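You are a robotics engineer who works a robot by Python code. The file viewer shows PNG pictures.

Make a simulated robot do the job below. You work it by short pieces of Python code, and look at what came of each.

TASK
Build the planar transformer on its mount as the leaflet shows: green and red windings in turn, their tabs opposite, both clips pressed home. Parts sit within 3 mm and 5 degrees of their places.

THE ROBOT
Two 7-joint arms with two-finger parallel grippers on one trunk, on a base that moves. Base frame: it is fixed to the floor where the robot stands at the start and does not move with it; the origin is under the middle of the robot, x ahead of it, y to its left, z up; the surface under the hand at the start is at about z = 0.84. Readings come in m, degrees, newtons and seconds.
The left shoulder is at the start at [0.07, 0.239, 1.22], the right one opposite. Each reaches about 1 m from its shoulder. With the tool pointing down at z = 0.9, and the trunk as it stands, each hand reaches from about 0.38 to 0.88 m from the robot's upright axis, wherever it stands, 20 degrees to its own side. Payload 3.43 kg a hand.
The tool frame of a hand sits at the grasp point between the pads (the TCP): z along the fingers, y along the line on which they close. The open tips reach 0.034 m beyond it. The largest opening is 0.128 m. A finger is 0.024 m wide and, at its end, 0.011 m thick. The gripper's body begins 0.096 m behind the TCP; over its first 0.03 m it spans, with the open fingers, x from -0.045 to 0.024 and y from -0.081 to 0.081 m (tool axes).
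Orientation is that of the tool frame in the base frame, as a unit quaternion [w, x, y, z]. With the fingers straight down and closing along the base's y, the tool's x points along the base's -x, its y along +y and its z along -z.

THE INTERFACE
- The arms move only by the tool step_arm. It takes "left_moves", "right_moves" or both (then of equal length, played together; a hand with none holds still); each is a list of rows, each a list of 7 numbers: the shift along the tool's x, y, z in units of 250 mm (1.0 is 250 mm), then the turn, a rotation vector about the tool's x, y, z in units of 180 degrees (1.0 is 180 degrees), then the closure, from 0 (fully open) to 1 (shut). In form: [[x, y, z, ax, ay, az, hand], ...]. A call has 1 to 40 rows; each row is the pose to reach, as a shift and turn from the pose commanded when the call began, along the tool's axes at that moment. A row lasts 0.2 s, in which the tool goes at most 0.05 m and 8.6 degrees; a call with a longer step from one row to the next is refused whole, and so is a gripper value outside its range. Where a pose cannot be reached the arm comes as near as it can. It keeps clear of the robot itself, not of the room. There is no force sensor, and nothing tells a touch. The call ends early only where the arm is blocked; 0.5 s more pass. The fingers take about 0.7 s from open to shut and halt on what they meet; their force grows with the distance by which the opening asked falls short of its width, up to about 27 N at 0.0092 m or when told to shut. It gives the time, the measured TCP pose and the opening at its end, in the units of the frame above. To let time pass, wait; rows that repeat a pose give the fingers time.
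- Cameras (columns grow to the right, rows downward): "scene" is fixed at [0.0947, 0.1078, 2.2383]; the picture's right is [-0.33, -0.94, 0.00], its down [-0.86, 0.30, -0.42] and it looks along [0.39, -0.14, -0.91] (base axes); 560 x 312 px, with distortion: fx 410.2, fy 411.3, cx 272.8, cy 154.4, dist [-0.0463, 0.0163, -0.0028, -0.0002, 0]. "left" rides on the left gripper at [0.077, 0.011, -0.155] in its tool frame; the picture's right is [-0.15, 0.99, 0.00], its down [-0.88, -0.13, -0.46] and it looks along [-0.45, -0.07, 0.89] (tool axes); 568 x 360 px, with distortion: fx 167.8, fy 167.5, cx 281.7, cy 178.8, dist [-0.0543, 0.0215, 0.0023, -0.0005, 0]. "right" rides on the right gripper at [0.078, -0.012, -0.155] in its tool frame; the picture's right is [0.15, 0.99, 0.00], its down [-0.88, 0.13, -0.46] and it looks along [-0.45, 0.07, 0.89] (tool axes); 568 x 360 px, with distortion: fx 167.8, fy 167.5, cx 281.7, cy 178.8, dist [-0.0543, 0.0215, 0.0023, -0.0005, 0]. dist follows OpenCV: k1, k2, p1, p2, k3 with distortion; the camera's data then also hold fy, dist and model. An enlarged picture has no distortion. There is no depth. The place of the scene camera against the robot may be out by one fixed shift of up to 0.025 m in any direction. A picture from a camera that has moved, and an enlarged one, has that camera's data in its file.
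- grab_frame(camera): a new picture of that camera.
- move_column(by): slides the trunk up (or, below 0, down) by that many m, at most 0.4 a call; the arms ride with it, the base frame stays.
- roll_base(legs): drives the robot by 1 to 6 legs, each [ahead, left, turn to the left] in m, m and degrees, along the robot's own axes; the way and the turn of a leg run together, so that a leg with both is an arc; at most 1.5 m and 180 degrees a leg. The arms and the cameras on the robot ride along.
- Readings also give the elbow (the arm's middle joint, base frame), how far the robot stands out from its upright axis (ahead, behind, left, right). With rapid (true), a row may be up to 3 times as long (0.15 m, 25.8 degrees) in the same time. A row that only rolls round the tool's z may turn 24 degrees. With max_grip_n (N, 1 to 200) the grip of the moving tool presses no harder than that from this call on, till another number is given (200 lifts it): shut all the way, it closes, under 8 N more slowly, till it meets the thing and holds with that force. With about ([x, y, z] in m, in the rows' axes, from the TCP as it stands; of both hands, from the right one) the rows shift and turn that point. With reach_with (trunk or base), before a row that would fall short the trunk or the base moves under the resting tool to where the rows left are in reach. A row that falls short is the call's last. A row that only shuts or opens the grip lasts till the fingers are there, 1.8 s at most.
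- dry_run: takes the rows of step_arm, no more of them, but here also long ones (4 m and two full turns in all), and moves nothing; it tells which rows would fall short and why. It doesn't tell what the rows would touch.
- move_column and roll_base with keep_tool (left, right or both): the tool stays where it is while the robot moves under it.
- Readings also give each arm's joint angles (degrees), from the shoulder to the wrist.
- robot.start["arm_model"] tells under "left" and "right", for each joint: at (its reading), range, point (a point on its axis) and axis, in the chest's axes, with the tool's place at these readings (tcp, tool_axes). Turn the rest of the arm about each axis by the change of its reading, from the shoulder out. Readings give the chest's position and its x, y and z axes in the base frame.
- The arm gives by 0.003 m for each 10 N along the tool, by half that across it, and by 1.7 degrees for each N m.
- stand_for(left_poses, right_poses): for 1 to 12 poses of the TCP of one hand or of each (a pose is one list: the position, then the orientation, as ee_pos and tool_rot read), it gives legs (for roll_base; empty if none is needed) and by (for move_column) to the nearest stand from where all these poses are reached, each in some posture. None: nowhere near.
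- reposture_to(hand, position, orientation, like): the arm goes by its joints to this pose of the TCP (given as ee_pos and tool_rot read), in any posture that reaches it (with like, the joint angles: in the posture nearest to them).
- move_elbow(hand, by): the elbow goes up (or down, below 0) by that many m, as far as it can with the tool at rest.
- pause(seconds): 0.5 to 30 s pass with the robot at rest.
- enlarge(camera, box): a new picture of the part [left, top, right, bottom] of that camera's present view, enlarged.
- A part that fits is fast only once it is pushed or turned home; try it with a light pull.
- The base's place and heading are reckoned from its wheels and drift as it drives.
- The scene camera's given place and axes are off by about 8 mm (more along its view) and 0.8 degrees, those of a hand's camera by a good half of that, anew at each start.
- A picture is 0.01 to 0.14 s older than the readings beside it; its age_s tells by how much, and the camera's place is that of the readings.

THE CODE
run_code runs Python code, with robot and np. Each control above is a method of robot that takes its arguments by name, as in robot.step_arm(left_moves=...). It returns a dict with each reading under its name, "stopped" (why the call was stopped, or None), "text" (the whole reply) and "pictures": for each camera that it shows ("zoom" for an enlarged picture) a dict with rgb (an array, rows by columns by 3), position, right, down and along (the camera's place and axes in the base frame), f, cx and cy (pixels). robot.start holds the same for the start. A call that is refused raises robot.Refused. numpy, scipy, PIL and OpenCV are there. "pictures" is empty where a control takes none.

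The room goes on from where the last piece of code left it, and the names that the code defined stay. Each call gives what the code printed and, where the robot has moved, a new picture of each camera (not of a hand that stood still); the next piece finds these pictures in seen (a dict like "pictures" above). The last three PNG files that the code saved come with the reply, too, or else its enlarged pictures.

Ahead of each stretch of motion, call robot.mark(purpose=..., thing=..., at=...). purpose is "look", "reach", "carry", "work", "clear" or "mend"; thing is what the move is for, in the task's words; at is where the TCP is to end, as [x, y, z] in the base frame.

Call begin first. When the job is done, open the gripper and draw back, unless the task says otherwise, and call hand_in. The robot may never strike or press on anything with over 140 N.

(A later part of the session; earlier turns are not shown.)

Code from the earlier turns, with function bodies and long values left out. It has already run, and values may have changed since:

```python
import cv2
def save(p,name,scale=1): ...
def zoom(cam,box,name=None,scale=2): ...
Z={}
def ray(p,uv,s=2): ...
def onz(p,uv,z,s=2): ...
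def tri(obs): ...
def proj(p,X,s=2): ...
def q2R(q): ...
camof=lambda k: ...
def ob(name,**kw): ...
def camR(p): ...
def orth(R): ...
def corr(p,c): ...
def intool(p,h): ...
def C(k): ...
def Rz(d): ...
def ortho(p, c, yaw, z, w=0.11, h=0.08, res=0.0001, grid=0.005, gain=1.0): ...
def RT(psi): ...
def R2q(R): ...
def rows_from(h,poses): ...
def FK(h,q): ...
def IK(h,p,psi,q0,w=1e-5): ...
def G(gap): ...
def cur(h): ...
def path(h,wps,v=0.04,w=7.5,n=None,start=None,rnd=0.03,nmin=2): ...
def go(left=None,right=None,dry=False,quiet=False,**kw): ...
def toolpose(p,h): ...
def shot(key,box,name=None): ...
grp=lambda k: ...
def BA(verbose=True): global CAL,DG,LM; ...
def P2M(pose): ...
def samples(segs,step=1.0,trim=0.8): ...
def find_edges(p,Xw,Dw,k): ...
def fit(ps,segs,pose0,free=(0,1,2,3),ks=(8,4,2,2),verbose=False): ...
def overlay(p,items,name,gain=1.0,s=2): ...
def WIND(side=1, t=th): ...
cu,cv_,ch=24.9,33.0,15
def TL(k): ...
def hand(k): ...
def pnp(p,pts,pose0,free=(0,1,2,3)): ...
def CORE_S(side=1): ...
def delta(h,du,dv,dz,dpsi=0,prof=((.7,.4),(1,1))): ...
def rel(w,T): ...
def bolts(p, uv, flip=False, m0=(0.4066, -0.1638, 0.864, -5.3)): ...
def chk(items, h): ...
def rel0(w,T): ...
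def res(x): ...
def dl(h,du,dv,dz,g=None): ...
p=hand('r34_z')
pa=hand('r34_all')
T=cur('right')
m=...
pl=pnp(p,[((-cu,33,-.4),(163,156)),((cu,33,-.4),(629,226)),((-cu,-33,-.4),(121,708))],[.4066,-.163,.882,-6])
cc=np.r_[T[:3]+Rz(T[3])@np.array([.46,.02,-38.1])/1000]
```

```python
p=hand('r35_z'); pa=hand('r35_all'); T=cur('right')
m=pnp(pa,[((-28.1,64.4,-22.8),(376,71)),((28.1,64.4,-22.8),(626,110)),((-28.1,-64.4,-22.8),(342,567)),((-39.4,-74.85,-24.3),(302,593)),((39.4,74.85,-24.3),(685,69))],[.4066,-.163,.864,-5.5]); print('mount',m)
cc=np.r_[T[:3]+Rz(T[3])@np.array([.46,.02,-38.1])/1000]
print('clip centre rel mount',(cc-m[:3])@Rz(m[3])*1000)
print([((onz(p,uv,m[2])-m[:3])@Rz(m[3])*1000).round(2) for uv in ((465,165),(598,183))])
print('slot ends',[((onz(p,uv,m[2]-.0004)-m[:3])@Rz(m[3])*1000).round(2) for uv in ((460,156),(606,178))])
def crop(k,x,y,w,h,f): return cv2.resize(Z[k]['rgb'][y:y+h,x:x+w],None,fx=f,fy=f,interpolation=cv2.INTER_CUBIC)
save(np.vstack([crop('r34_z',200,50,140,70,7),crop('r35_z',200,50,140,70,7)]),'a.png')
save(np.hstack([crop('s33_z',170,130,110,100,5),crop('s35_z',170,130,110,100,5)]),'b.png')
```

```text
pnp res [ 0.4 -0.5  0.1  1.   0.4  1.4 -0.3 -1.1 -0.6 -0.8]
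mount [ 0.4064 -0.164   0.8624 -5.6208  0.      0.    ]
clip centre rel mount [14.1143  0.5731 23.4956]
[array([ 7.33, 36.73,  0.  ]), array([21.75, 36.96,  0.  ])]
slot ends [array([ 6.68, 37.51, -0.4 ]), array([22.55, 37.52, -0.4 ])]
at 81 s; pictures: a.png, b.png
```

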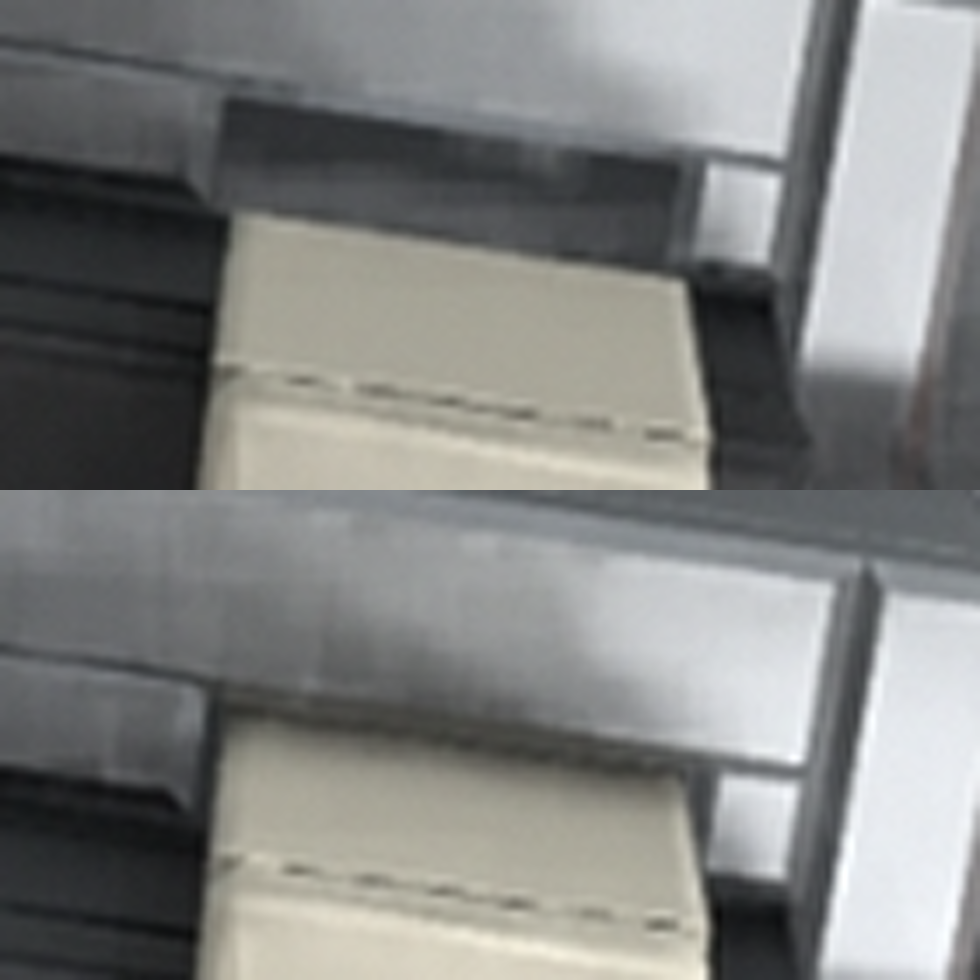

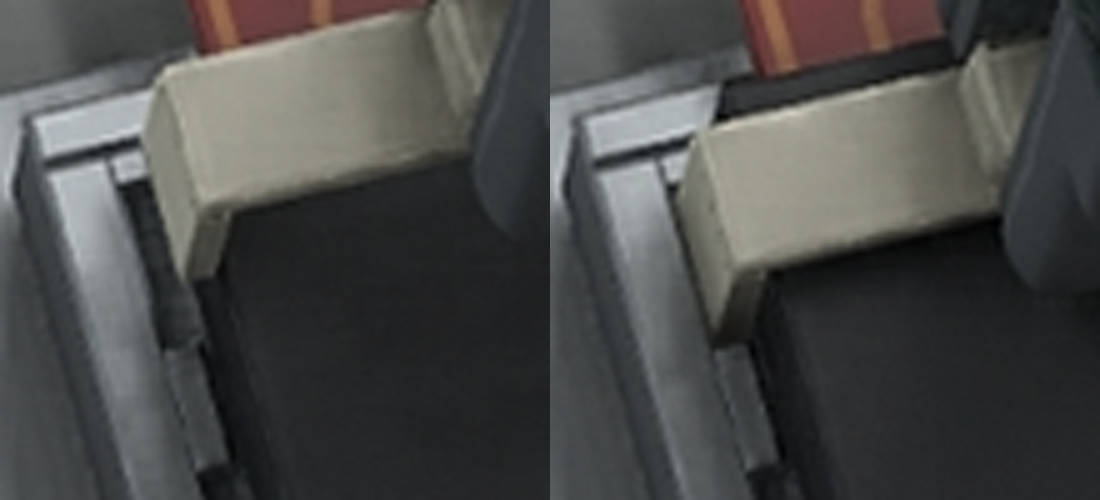

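```python
robot.mark(purpose='work',thing='press the first clip home',at=[.4207,-.1632,.924])
r=go(right=delta('right',0,-.3,-6,0,prof=((1,.35),(1,.7),(1,1),(1,1))))
shot('r36_z',[240,118,335,178],'a.png'); shot('r36_all',[215,92,360,212],'b.png'); shot('s36_z',[295,198,345,241])
save(np.hstack([crop('s35_z',170,130,110,100,5),crop('s36_z',170,130,110,100,5)]),'c.png')
```

```text
right cmd [  0.4205  -0.1647   0.918  -95.8      1.    ] err mm [1.  2.4 8.7] deg [ 0.24 -0.09  0.05] gap 0.011 [82.6, 42.0, -92.2, 135.6, -99.3, 88.7, 9.4]
t 81.6 base [-0.0022, -0.0009, -0.1] chest [0.0022, 0.0023, 1.2193]
at 82 s; pictures: scene, a.png, b.png, c.png
```

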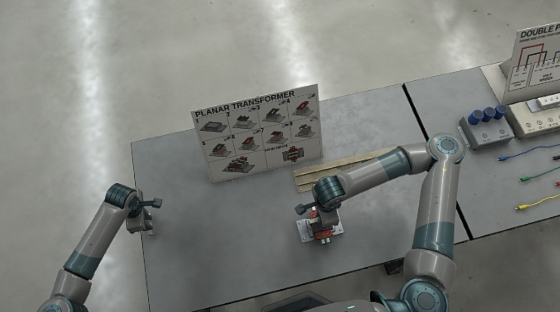

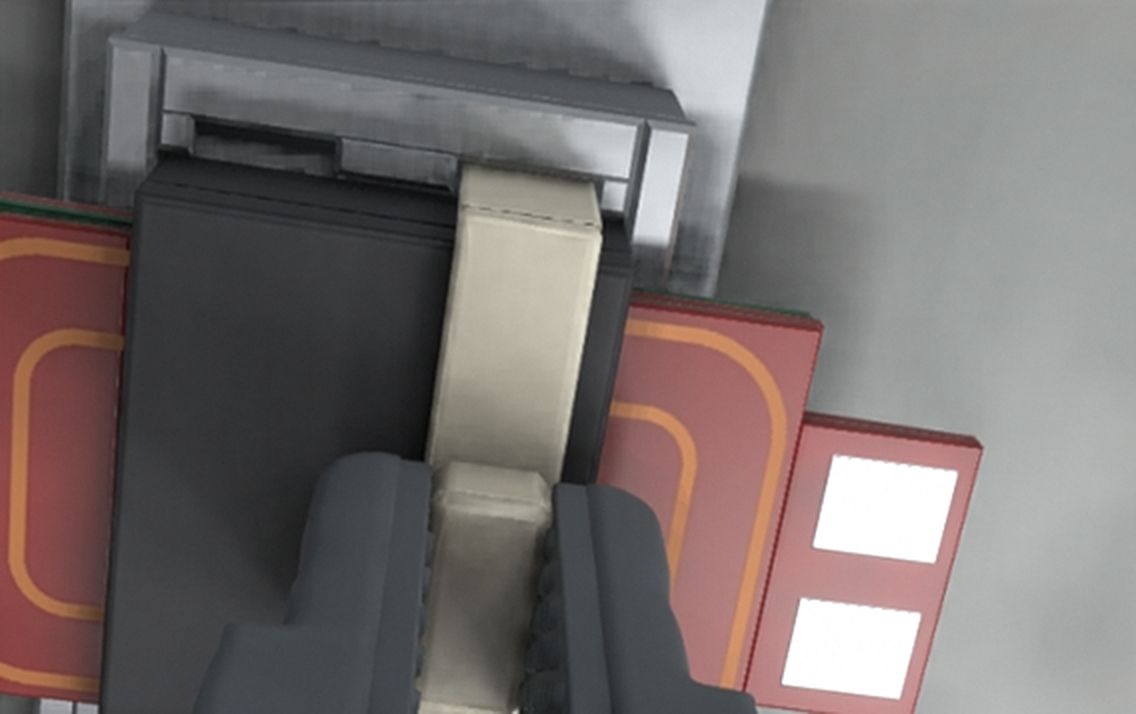

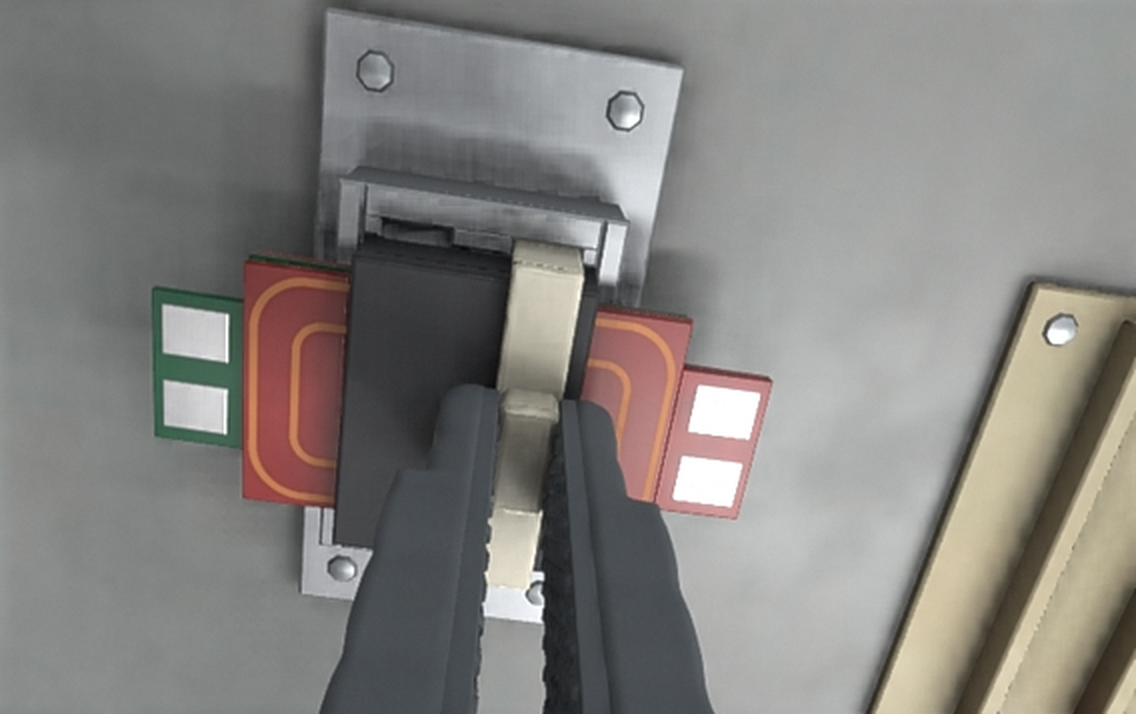

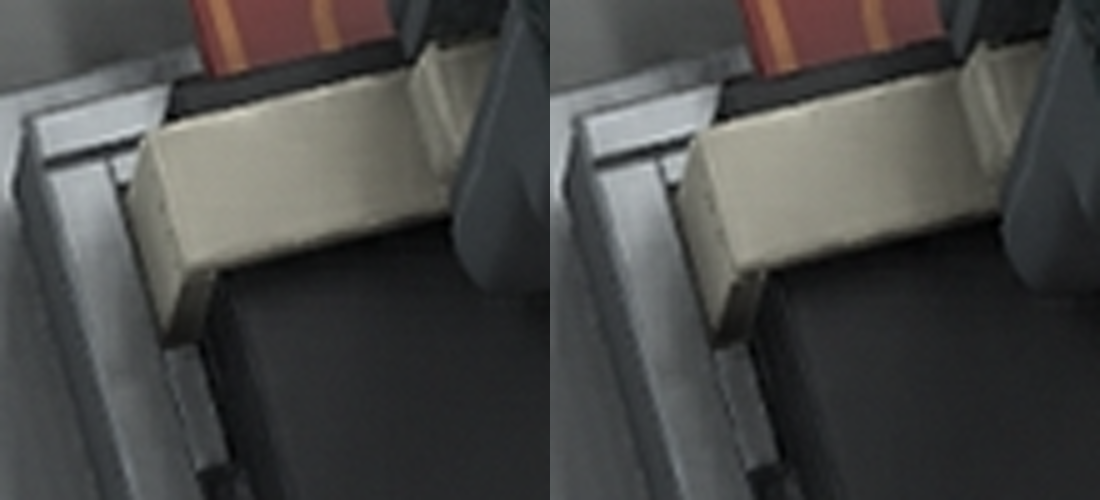

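```python
robot.mark(purpose='work',thing='try the first clip with a light pull',at=[.4207,-.1632,.929])
r=go(right=delta('right',0,.2,11.0,0,prof=((1,.45),(1,.8),(1,1),(1,1))))
shot('r37_z',[240,118,335,178],'a.png'); shot('r37_all',[215,92,360,212],'b.png'); shot('s37_z',[295,198,345,241])
save(np.hstack([crop('s36_z',170,130,110,100,5),crop('s37_z',170,130,110,100,5)]),'c.png')
```

```text
right cmd [  0.4205  -0.1645   0.929  -95.8      1.    ] err mm [ 1.1  2.1 -2.3] deg [ 0.24 -0.09  0.05] gap 0.011 [82.7, 42.1, -92.1, 135.9, -99.1, 88.8, 9.7]
t 82.5 base [-0.0022, -0.0009, -0.1] chest [0.0042, 0.0006, 1.2195]
at 83 s; pictures: scene, a.png, b.png, c.png
```

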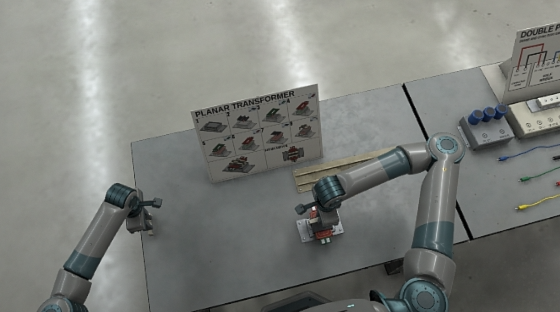

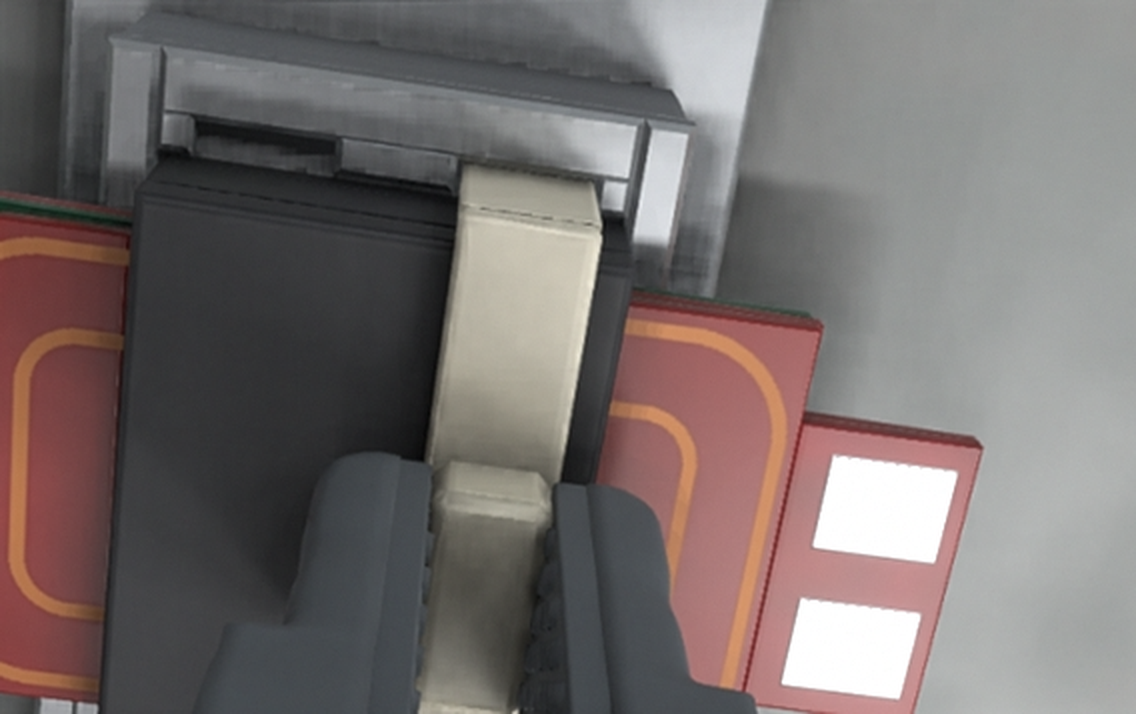

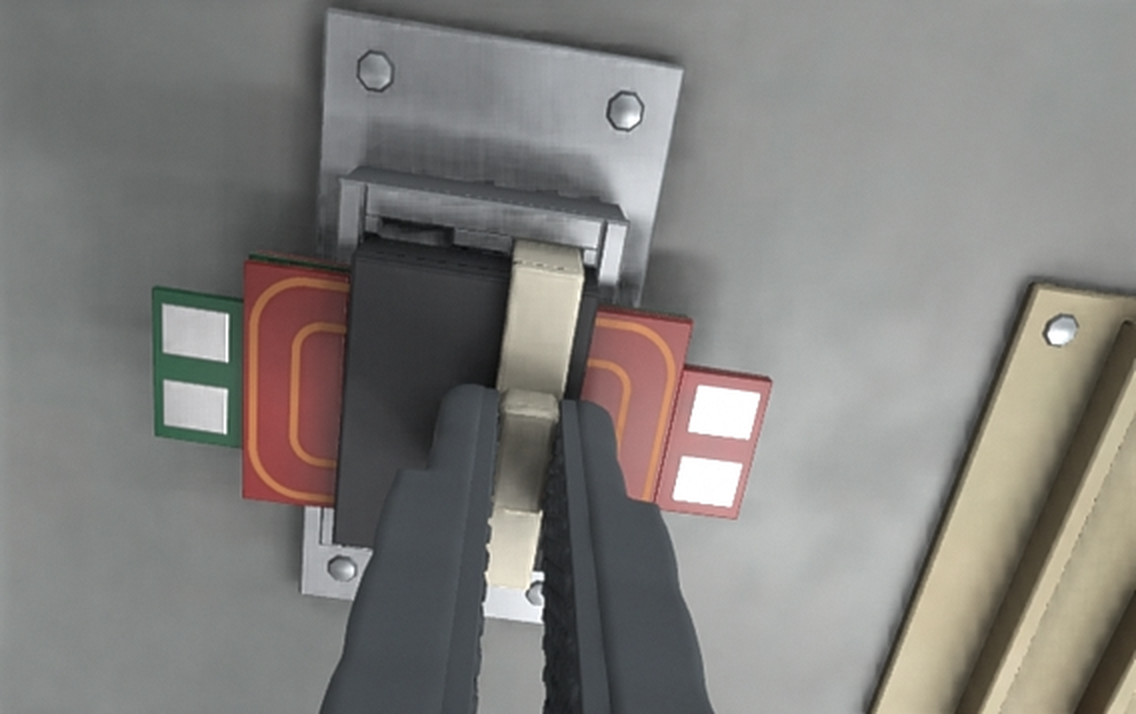

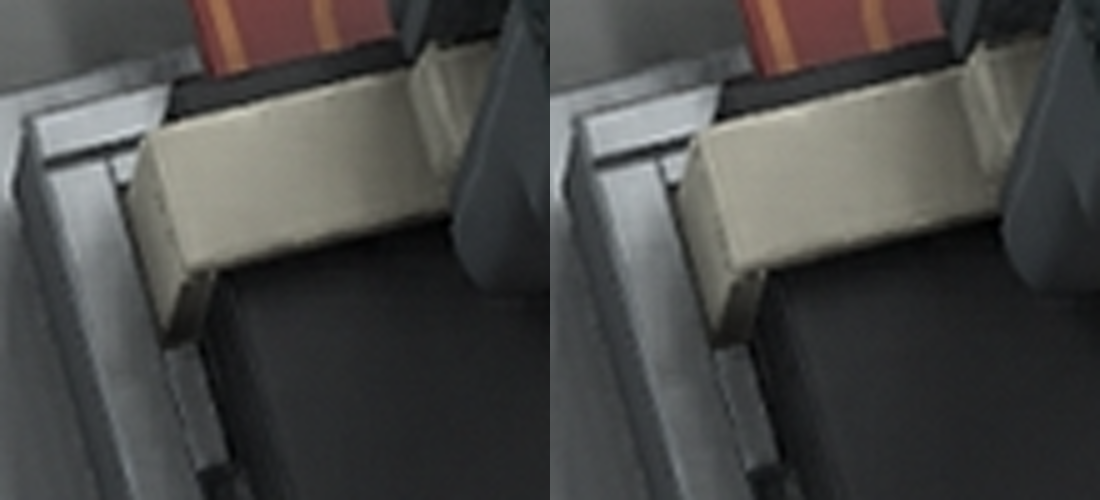

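```python
robot.mark(purpose='clear',thing='first clip',at=[.47,-.43,1.02])
c=cur('right'); o=c.copy(); o[4]=G(.032)
P=[o]+path('right',[(c[0],c[1],.985,c[3],o[4]),(.47,-.43,1.02,c[3],G(.09))],start=o,v=.042,rnd=.035)
r=go(right=P)
shot('s38_z',[295,198,345,241],'c.png')
T=cur('left'); q=hand('l32_c')
cL=pnp(q,[((-7,-36.6,-24.5),(266,395)),((-7,36.6,-24.5),(873,312)),((7,-36.3,-.6),(262,584)),((7,36.3,-.6),(909,499)),((-7,-36.5,-3),(239,463)),((-7,36.5,-3),(900,373))],np.r_[T[:2],T[2]-.038,T[3]]); CLREL=rel0(cL,T); print(cL,CLREL)
```

```text
right cmd [  0.47    -0.43     1.02   -95.8      0.2969] err mm [-1.2 -0.5  0.5] deg [-0.08  0.09  0.12] gap 0.0895 [89.5, 75.5, -83.4, 121.1, -87.1, 95.3, -38.7]
t 85.8 base [-0.0022, -0.0009, -0.1] chest [0.0034, -0.0006, 1.2219]
  pnp res [-0.7 -0.1  0.9 -0.8  2.   0.4 -0.1  1.3 -0.9 -0.7 -1.1 -0.1]
[ 0.6049  0.3895  0.8607 83.3083  0.      0.    ] [  1.557   -0.4994 -38.2705]
at 86 s; pictures: scene, right, c.png
```

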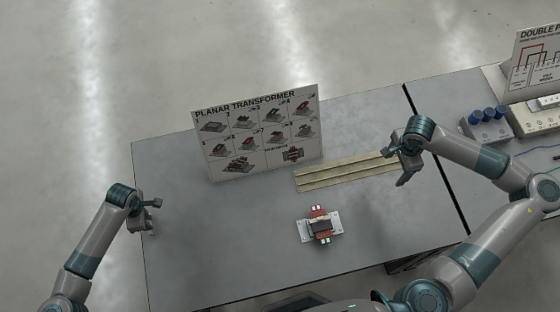

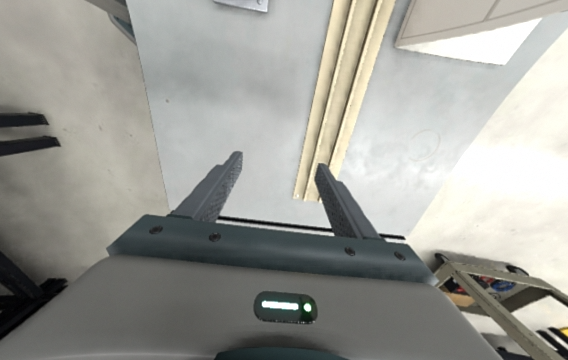

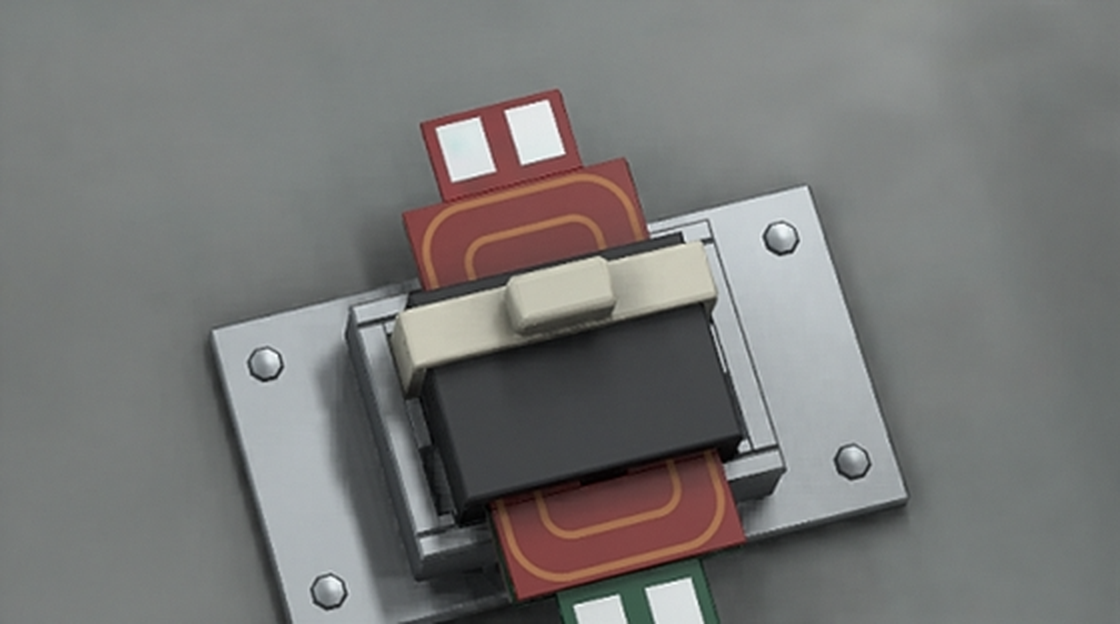

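```python
t=np.array([.4098,-.1614,0])+Rz(-5.4)@(np.array([-14,0,0])-CLREL)/1000; print(t)
robot.mark(purpose='carry',thing='second clip to the near slots of the mount',at=[.3925,-.1595,.95])
c=cur('left')
P=path('left',[(c[0],c[1],.96,c[3],1),(t[0]+.005,t[1]+.03,.985,-3,1),(t[0],t[1],.975,-5.35,1),(t[0],t[1],.95,-5.35,1)],v=.042,w=8,rnd=.035)
print(len(P)); go(left=P,dry=True)
r=go(left=P)
shot('l39_z',[234,120,329,180],'a.png'); shot('l39_all',[215,105,350,200],'b.png'); shot('s39_z',[295,198,345,241],'c.png');
```

```text
[ 0.3944 -0.1594  0.0383]
18
every row is in reach
left cmd [ 0.3944 -0.1594  0.95   -5.35    1.    ] err mm [-1.3  0.6  0.9] deg [-0.01 -0.11 -0.15] gap 0.0228 [81.0, -5.5, -88.0, 107.6, 82.0, -95.4, 107.1]
t 90.5 base [-0.0022, -0.0009, -0.1] chest [0.0027, -0.0041, 1.2266]
at 91 s; pictures: scene, left, a.png, b.png, c.png
```

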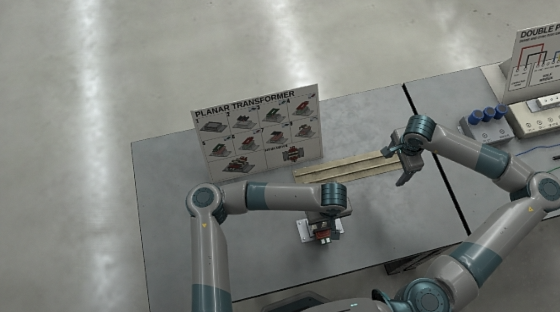

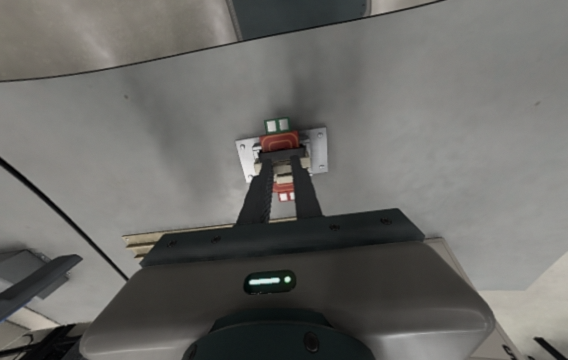

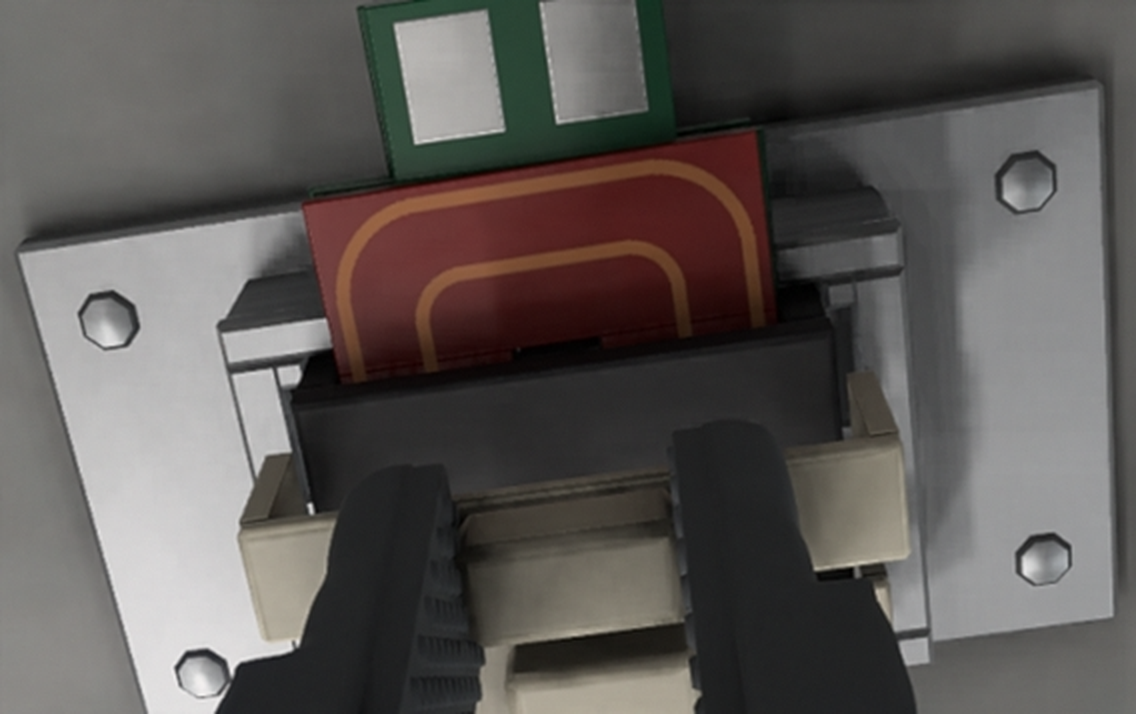

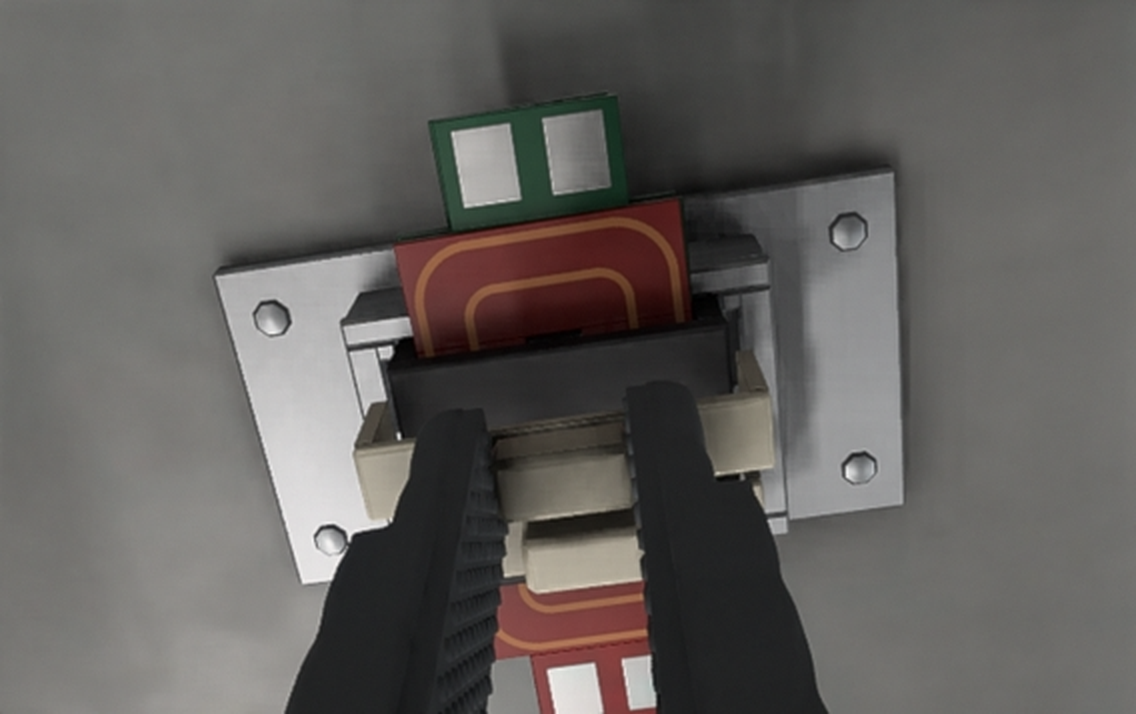

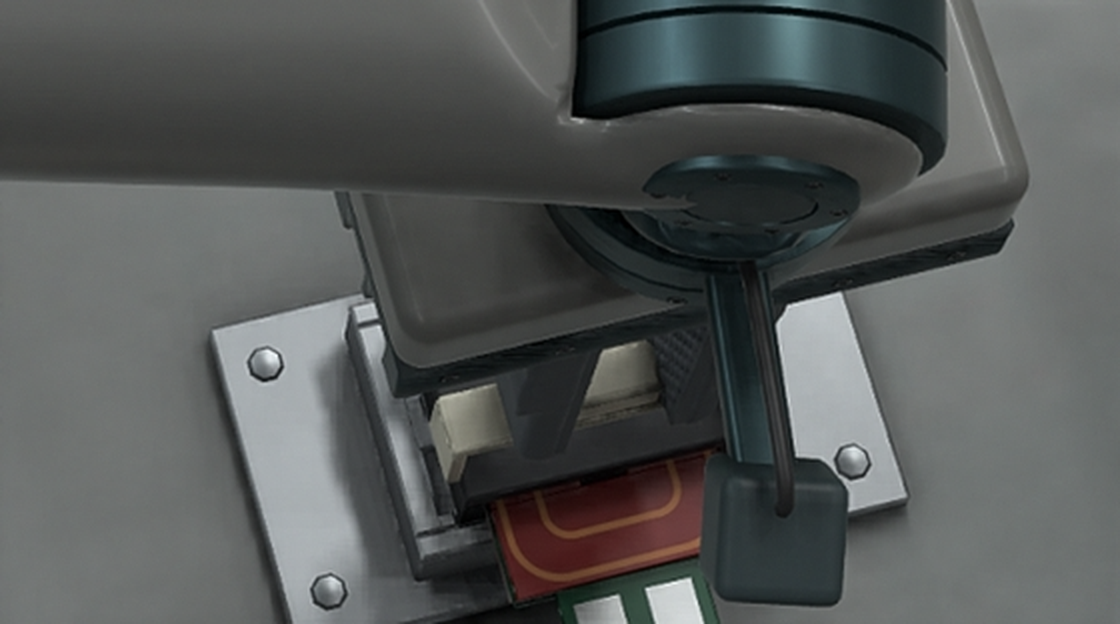

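```python
p=hand('l39_z'); T=cur('left')
BX=[(-28.1,-64.4,-22.8),(-28.1,64.4,-22.8),(28.1,-64.4,-22.8),(28.1,64.4,-22.8)]
m=pnp(p,list(zip(BX,[(109,320),(1026,181),(202,673),(1043,559)])),[.41,-.161,.864,-5.4]); print('mount',m)
cL=pnp(p,[((-7,-36.6,-24.5),(266,456)),((-7,36.6,-24.5),(873,373)),((7,-36.3,-.6),(262,643)),((7,36.3,-.6),(909,558)),((-7,-36.5,-3),(240,523)),((-7,36.5,-3),(899,433))],np.r_[T[:2],T[2]-.038,T[3]]); print('clip',cL,rel0(cL,T))
print('clip rel mount',(cL[:3]-m[:3])@Rz(m[3])*1000,cL[3]-m[3])
print('plate corners',[((onz(p,uv,m[2]+.0188)-m[:3])@Rz(m[3])*1000).round(2) for uv in ((291,406),(835,330))])
print('feet',[((onz(p,uv,cL[2]-.0245)-m[:3])@Rz(m[3])*1000).round(2) for uv in ((266,456),(291,453),(848,376),(873,373))])
print('stub ends',[((onz(p,uv,m[2]-.0004)-m[:3])@Rz(m[3])*1000).round(2) for uv in ((281,389),(853,305))])
save(ortho(p,m[:3]+Rz(m[3])@np.array([-.014,0,0]),m[3],m[2]+.0192,w=.11,h=.06,res=.0001,gain=1.8),'a.png')
```

```text
pnp res [-0.7  0.1 -0.   1.1  0.2 -0.5  0.6 -0.9]
mount [ 0.4097 -0.1615  0.8631 -5.1566  0.      0.    ]
  pnp res [-0.3 -1.   0.4 -1.8  2.5  1.2 -0.6  2.1 -1.3 -0.7 -0.7  0. ]
clip [ 0.396  -0.16    0.9118 -5.5282  0.      0.    ] [  1.6719  -0.4467 -38.2172]
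clip rel mount [-13.7664   0.2348  48.7154] -0.37162720822780226
plate corners [array([-24.89, -33.08,  18.8 ]), array([-24.47,  33.32,  18.8 ])]
feet [array([-20.87, -36.32,  24.22]), array([-20.79, -33.25,  24.22]), array([-20.39,  33.87,  24.22]), array([-20.32,  36.81,  24.22])]
stub ends [array([-21.36, -37.81,  -0.4 ]), array([-21.37,  37.52,  -0.4 ])]
at 91 s; pictures: a.png
```

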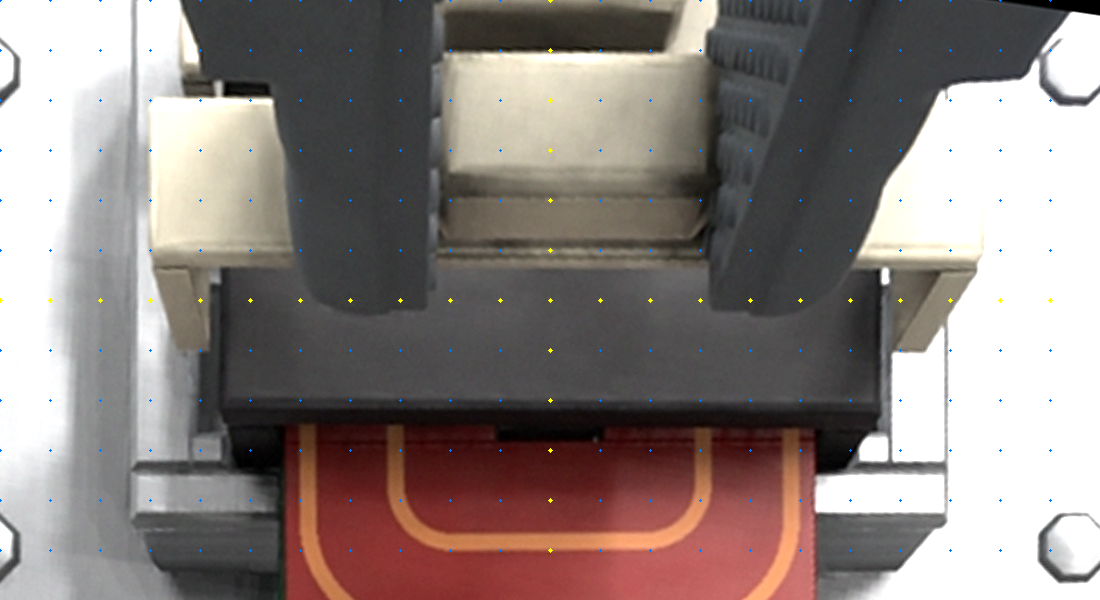

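```python
robot.mark(purpose='carry',thing='second clip into the near slots',at=[.3925,-.1595,.925])
r=go(left=delta('left',-.3,-.2,-10,.2,prof=((1,.2),(1,.5),(1,.8),(1,1))))
shot('l40_z',[234,120,329,180],'a.png');
```

```text
left cmd [ 0.394  -0.1596  0.94   -5.15    1.    ] err mm [-0.8  1.1  0.6] deg [0.01 0.11 0.11] gap 0.0228 [80.1, -5.4, -88.9, 107.4, 81.0, -94.8, 107.3]
t 91.7 base [-0.0022, -0.0009, -0.1] chest [0.0027, -0.004, 1.2266]
at 92 s; pictures: scene, left, a.png
```

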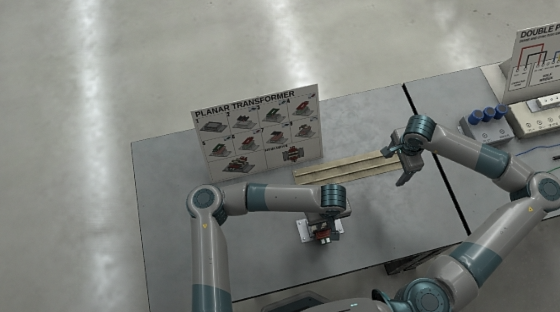

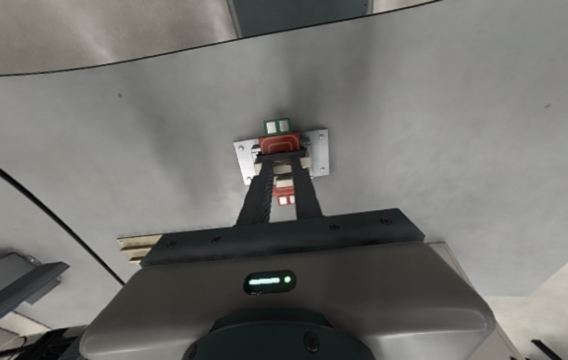

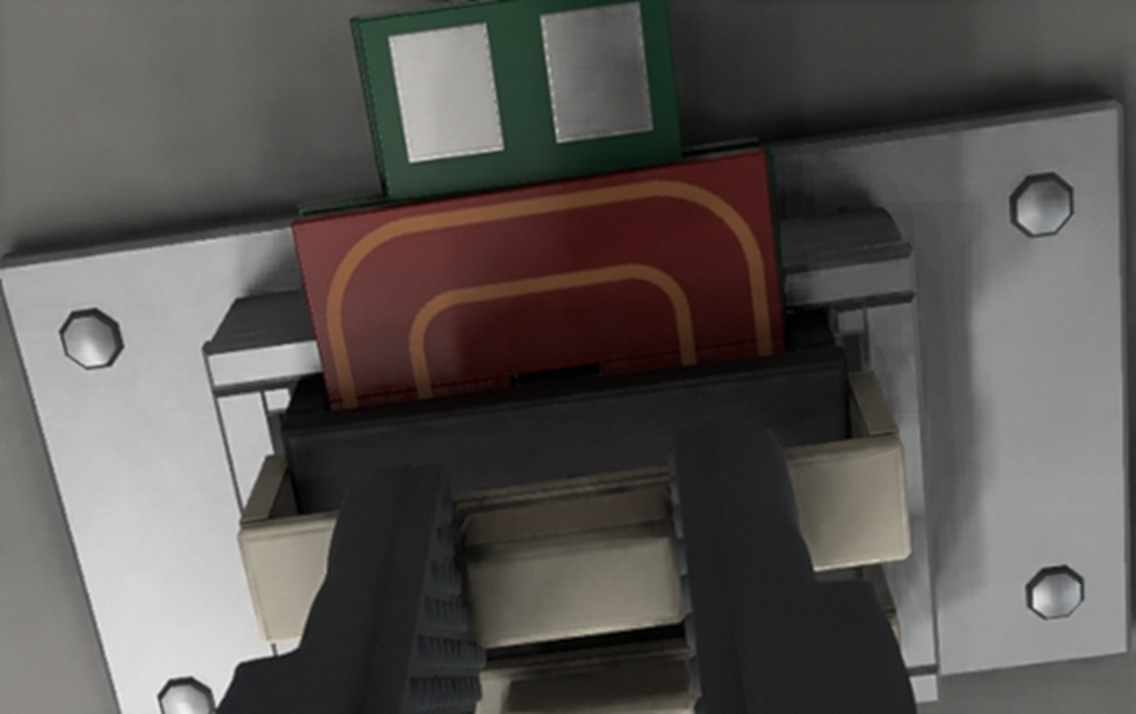

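```python
p=hand('l40_z'); T=cur('left')
m=pnp(p,list(zip(BX,[(91,339),(1042,204),(185,703),(1055,592)])),[.41,-.161,.864,-5.4]); print('mount',m)
cc=T[:3]+Rz(T[3])@np.array([1.67,-.45,-38.2])/1000
print('clip rel mount',(cc-m[:3])@Rz(m[3])*1000,T[3]-.18-m[3])
print('feet',[((onz(p,uv,cc[2]-.0245)-m[:3])@Rz(m[3])*1000).round(2) for uv in ((266,456),(873,373))])
print('stub ends',[((onz(p,uv,m[2]-.0004)-m[:3])@Rz(m[3])*1000).round(2) for uv in ((269,415),(864,333))])
```

```text
pnp res [-1.   0.3  0.   0.8  0.6 -0.8  0.5 -0.5]
mount [ 0.4094 -0.1619  0.8638 -5.4311  0.      0.    ]
clip rel mount [-13.8068   0.4045  37.9813] 0.10108770220920693
feet [array([-20.61, -36.2 ,  13.48]), array([-20.67,  36.93,  13.48])]
stub ends [array([-21.21, -37.72,  -0.4 ]), array([-21.24,  37.66,  -0.4 ])]
at 92 s; pictures: none, as the robot has not moved
```

```python
r=go(left=delta('left',-.1,-.35,-16.3,0,prof=((1,.2),(1,.5),(1,.75),(1,.9),(1,1))))
shot('l41_z',[234,120,329,180],'a.png'); shot('l41_all',[215,105,350,200],'b.png'); shot('s41_z',[295,198,345,241],'c.png');
```

```text
left cmd [ 0.3939 -0.1599  0.9237 -5.15    1.    ] err mm [-1.5  1.5  1.9] deg [0.01 0.11 0.11] gap 0.0228 [79.0, -5.4, -90.1, 107.2, 79.5, -94.1, 107.1]
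t 92.8 base [-0.0022, -0.0009, -0.1] chest [0.0023, -0.0041, 1.2266]
at 93 s; pictures: scene, left, a.png, b.png, c.png
```

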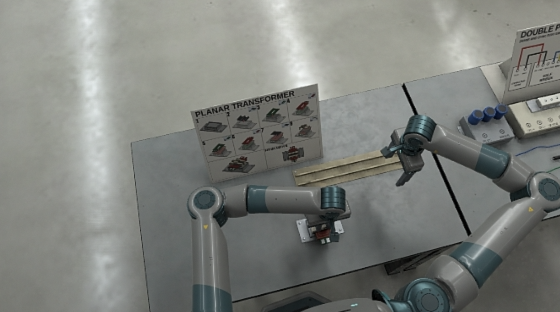

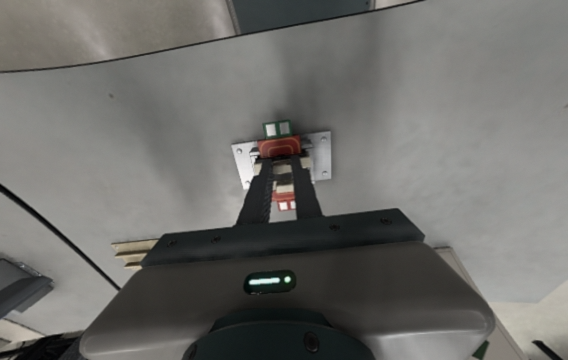

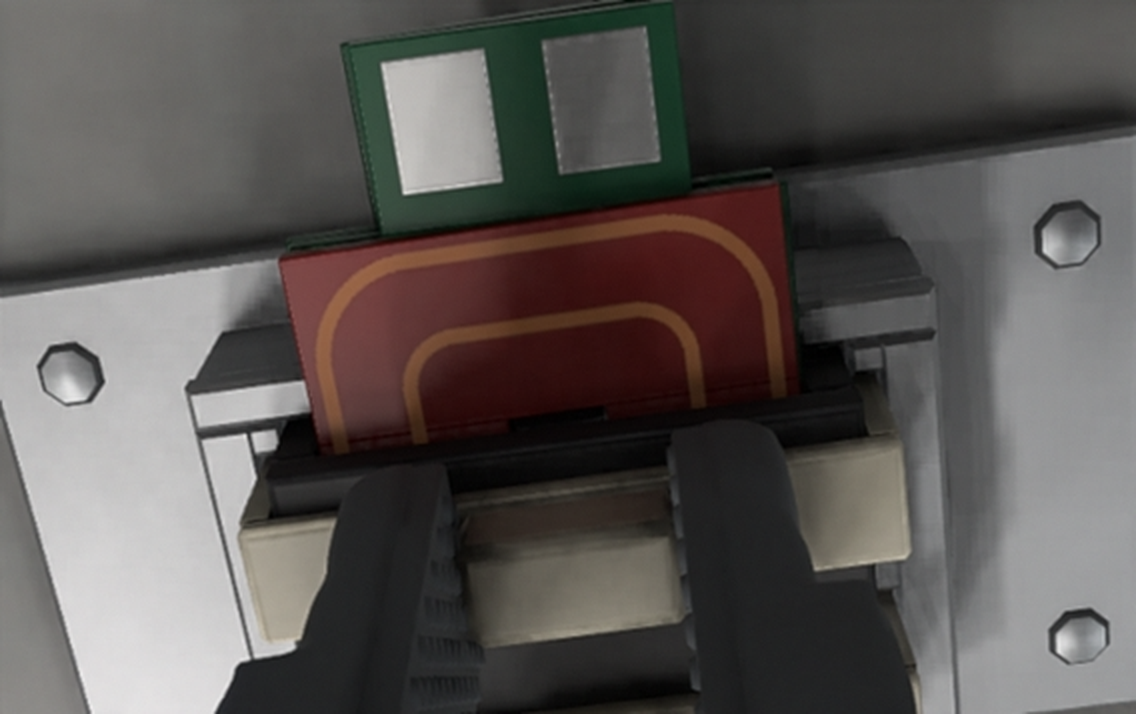

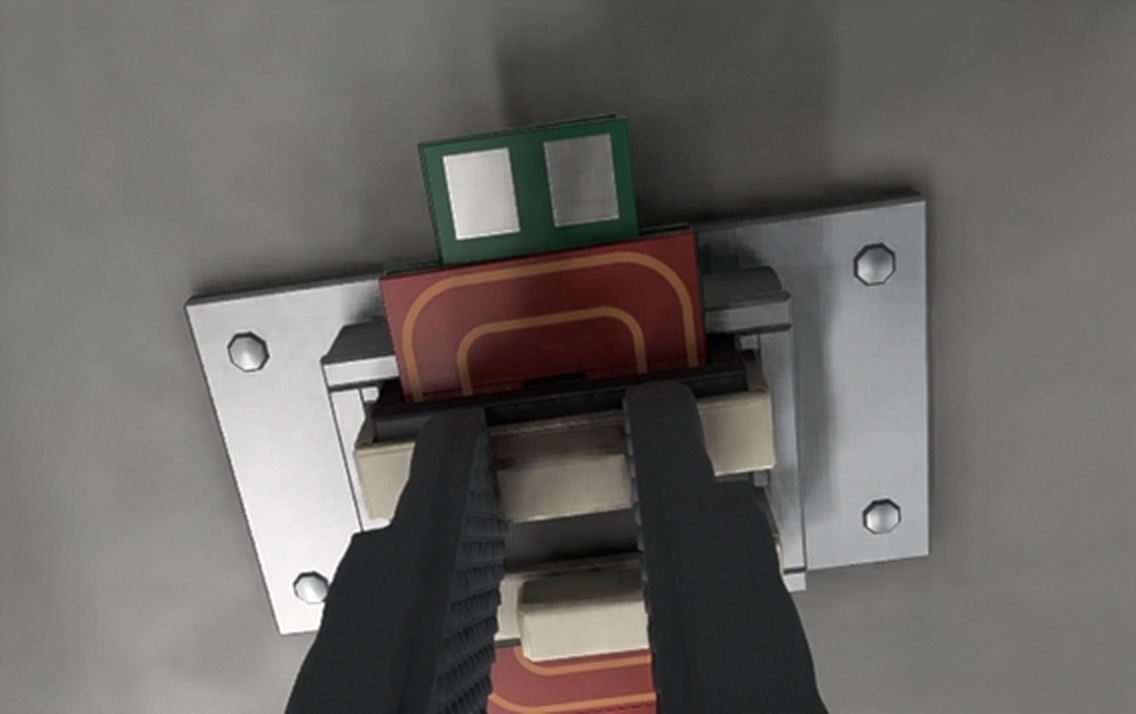

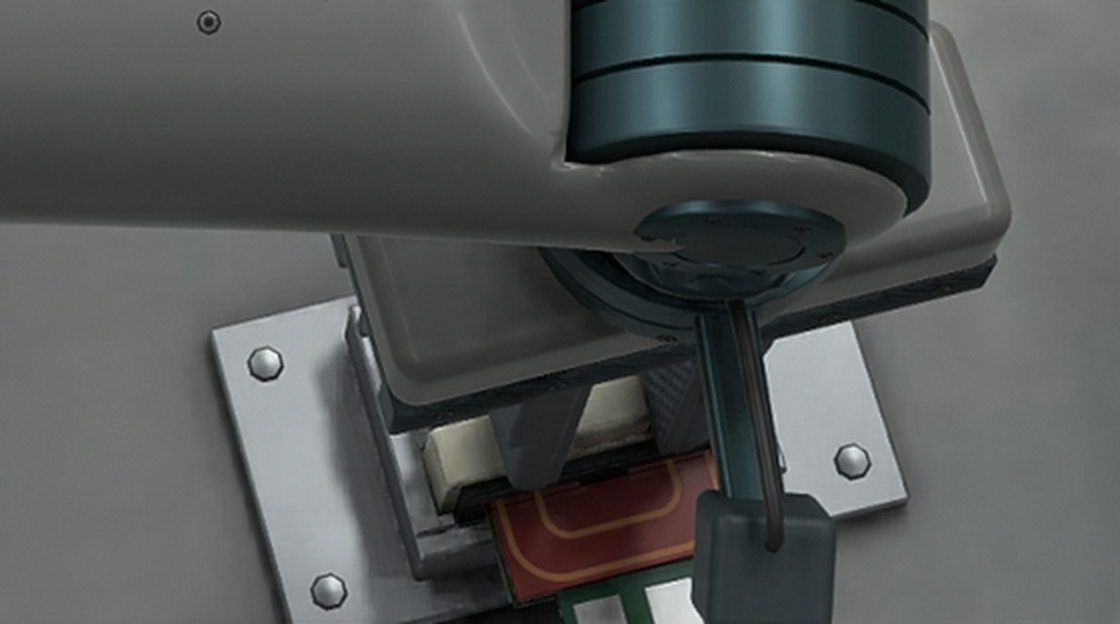

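```python
T=cur('left')
m=pnp(hand('l41_all'),list(zip(BX,[(248,351),(875,263),(310,587),(882,516)])),[.41,-.161,.864,-5.4]); print('mount',m)
cc=T[:3]+Rz(T[3])@np.array([1.67,-.45,-38.2])/1000
print('clip rel mount',(cc-m[:3])@Rz(m[3])*1000,T[3]-.18-m[3])
robot.mark(purpose='work',thing='press the second clip home',at=[.3925,-.1588,.924])
r=go(left=delta('left',0,-.2,-7,0,prof=((1,.35),(1,.7),(1,1),(1,1))))
shot('l42_z',[234,120,329,180],'a.png')
robot.mark(purpose='work',thing='try the second clip with a light pull',at=[.3925,-.1588,.928])
r=go(left=delta('left',0,.2,11.3,0,prof=((1,.45),(1,.8),(1,1),(1,1))))
shot('l43_z',[234,120,329,180],'b.png');
```

```text
pnp res [-0.8 -0.3  0.   0.5  0.8 -0.  -0.  -0.2]
mount [ 0.4094 -0.1618  0.8618 -5.4954  0.      0.    ]
clip rel mount [-13.9271  -0.0466  23.7189] 0.16539482554128693
left cmd [ 0.3939 -0.1601  0.9167 -5.15    1.    ] err mm [-1.5  1.6  8.9] deg [-0.01 -0.23  0.11] gap 0.0228 [78.9, -5.5, -90.1, 106.7, 79.5, -94.2, 106.9]
t 93.7 base [-0.0022, -0.0008, -0.1] chest [0.0027, -0.0012, 1.2262]
left cmd [ 0.3939 -0.1599  0.928  -5.15    1.    ] err mm [-1.5  1.4 -2.3] deg [-0.01 -0.11  0.11] gap 0.0228 [79.0, -5.4, -90.0, 107.1, 79.6, -94.3, 107.1]
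t 94.6 base [-0.0022, -0.0009, -0.1] chest [0.0046, -0.0023, 1.2256]
at 95 s; pictures: scene, a.png, b.png
```

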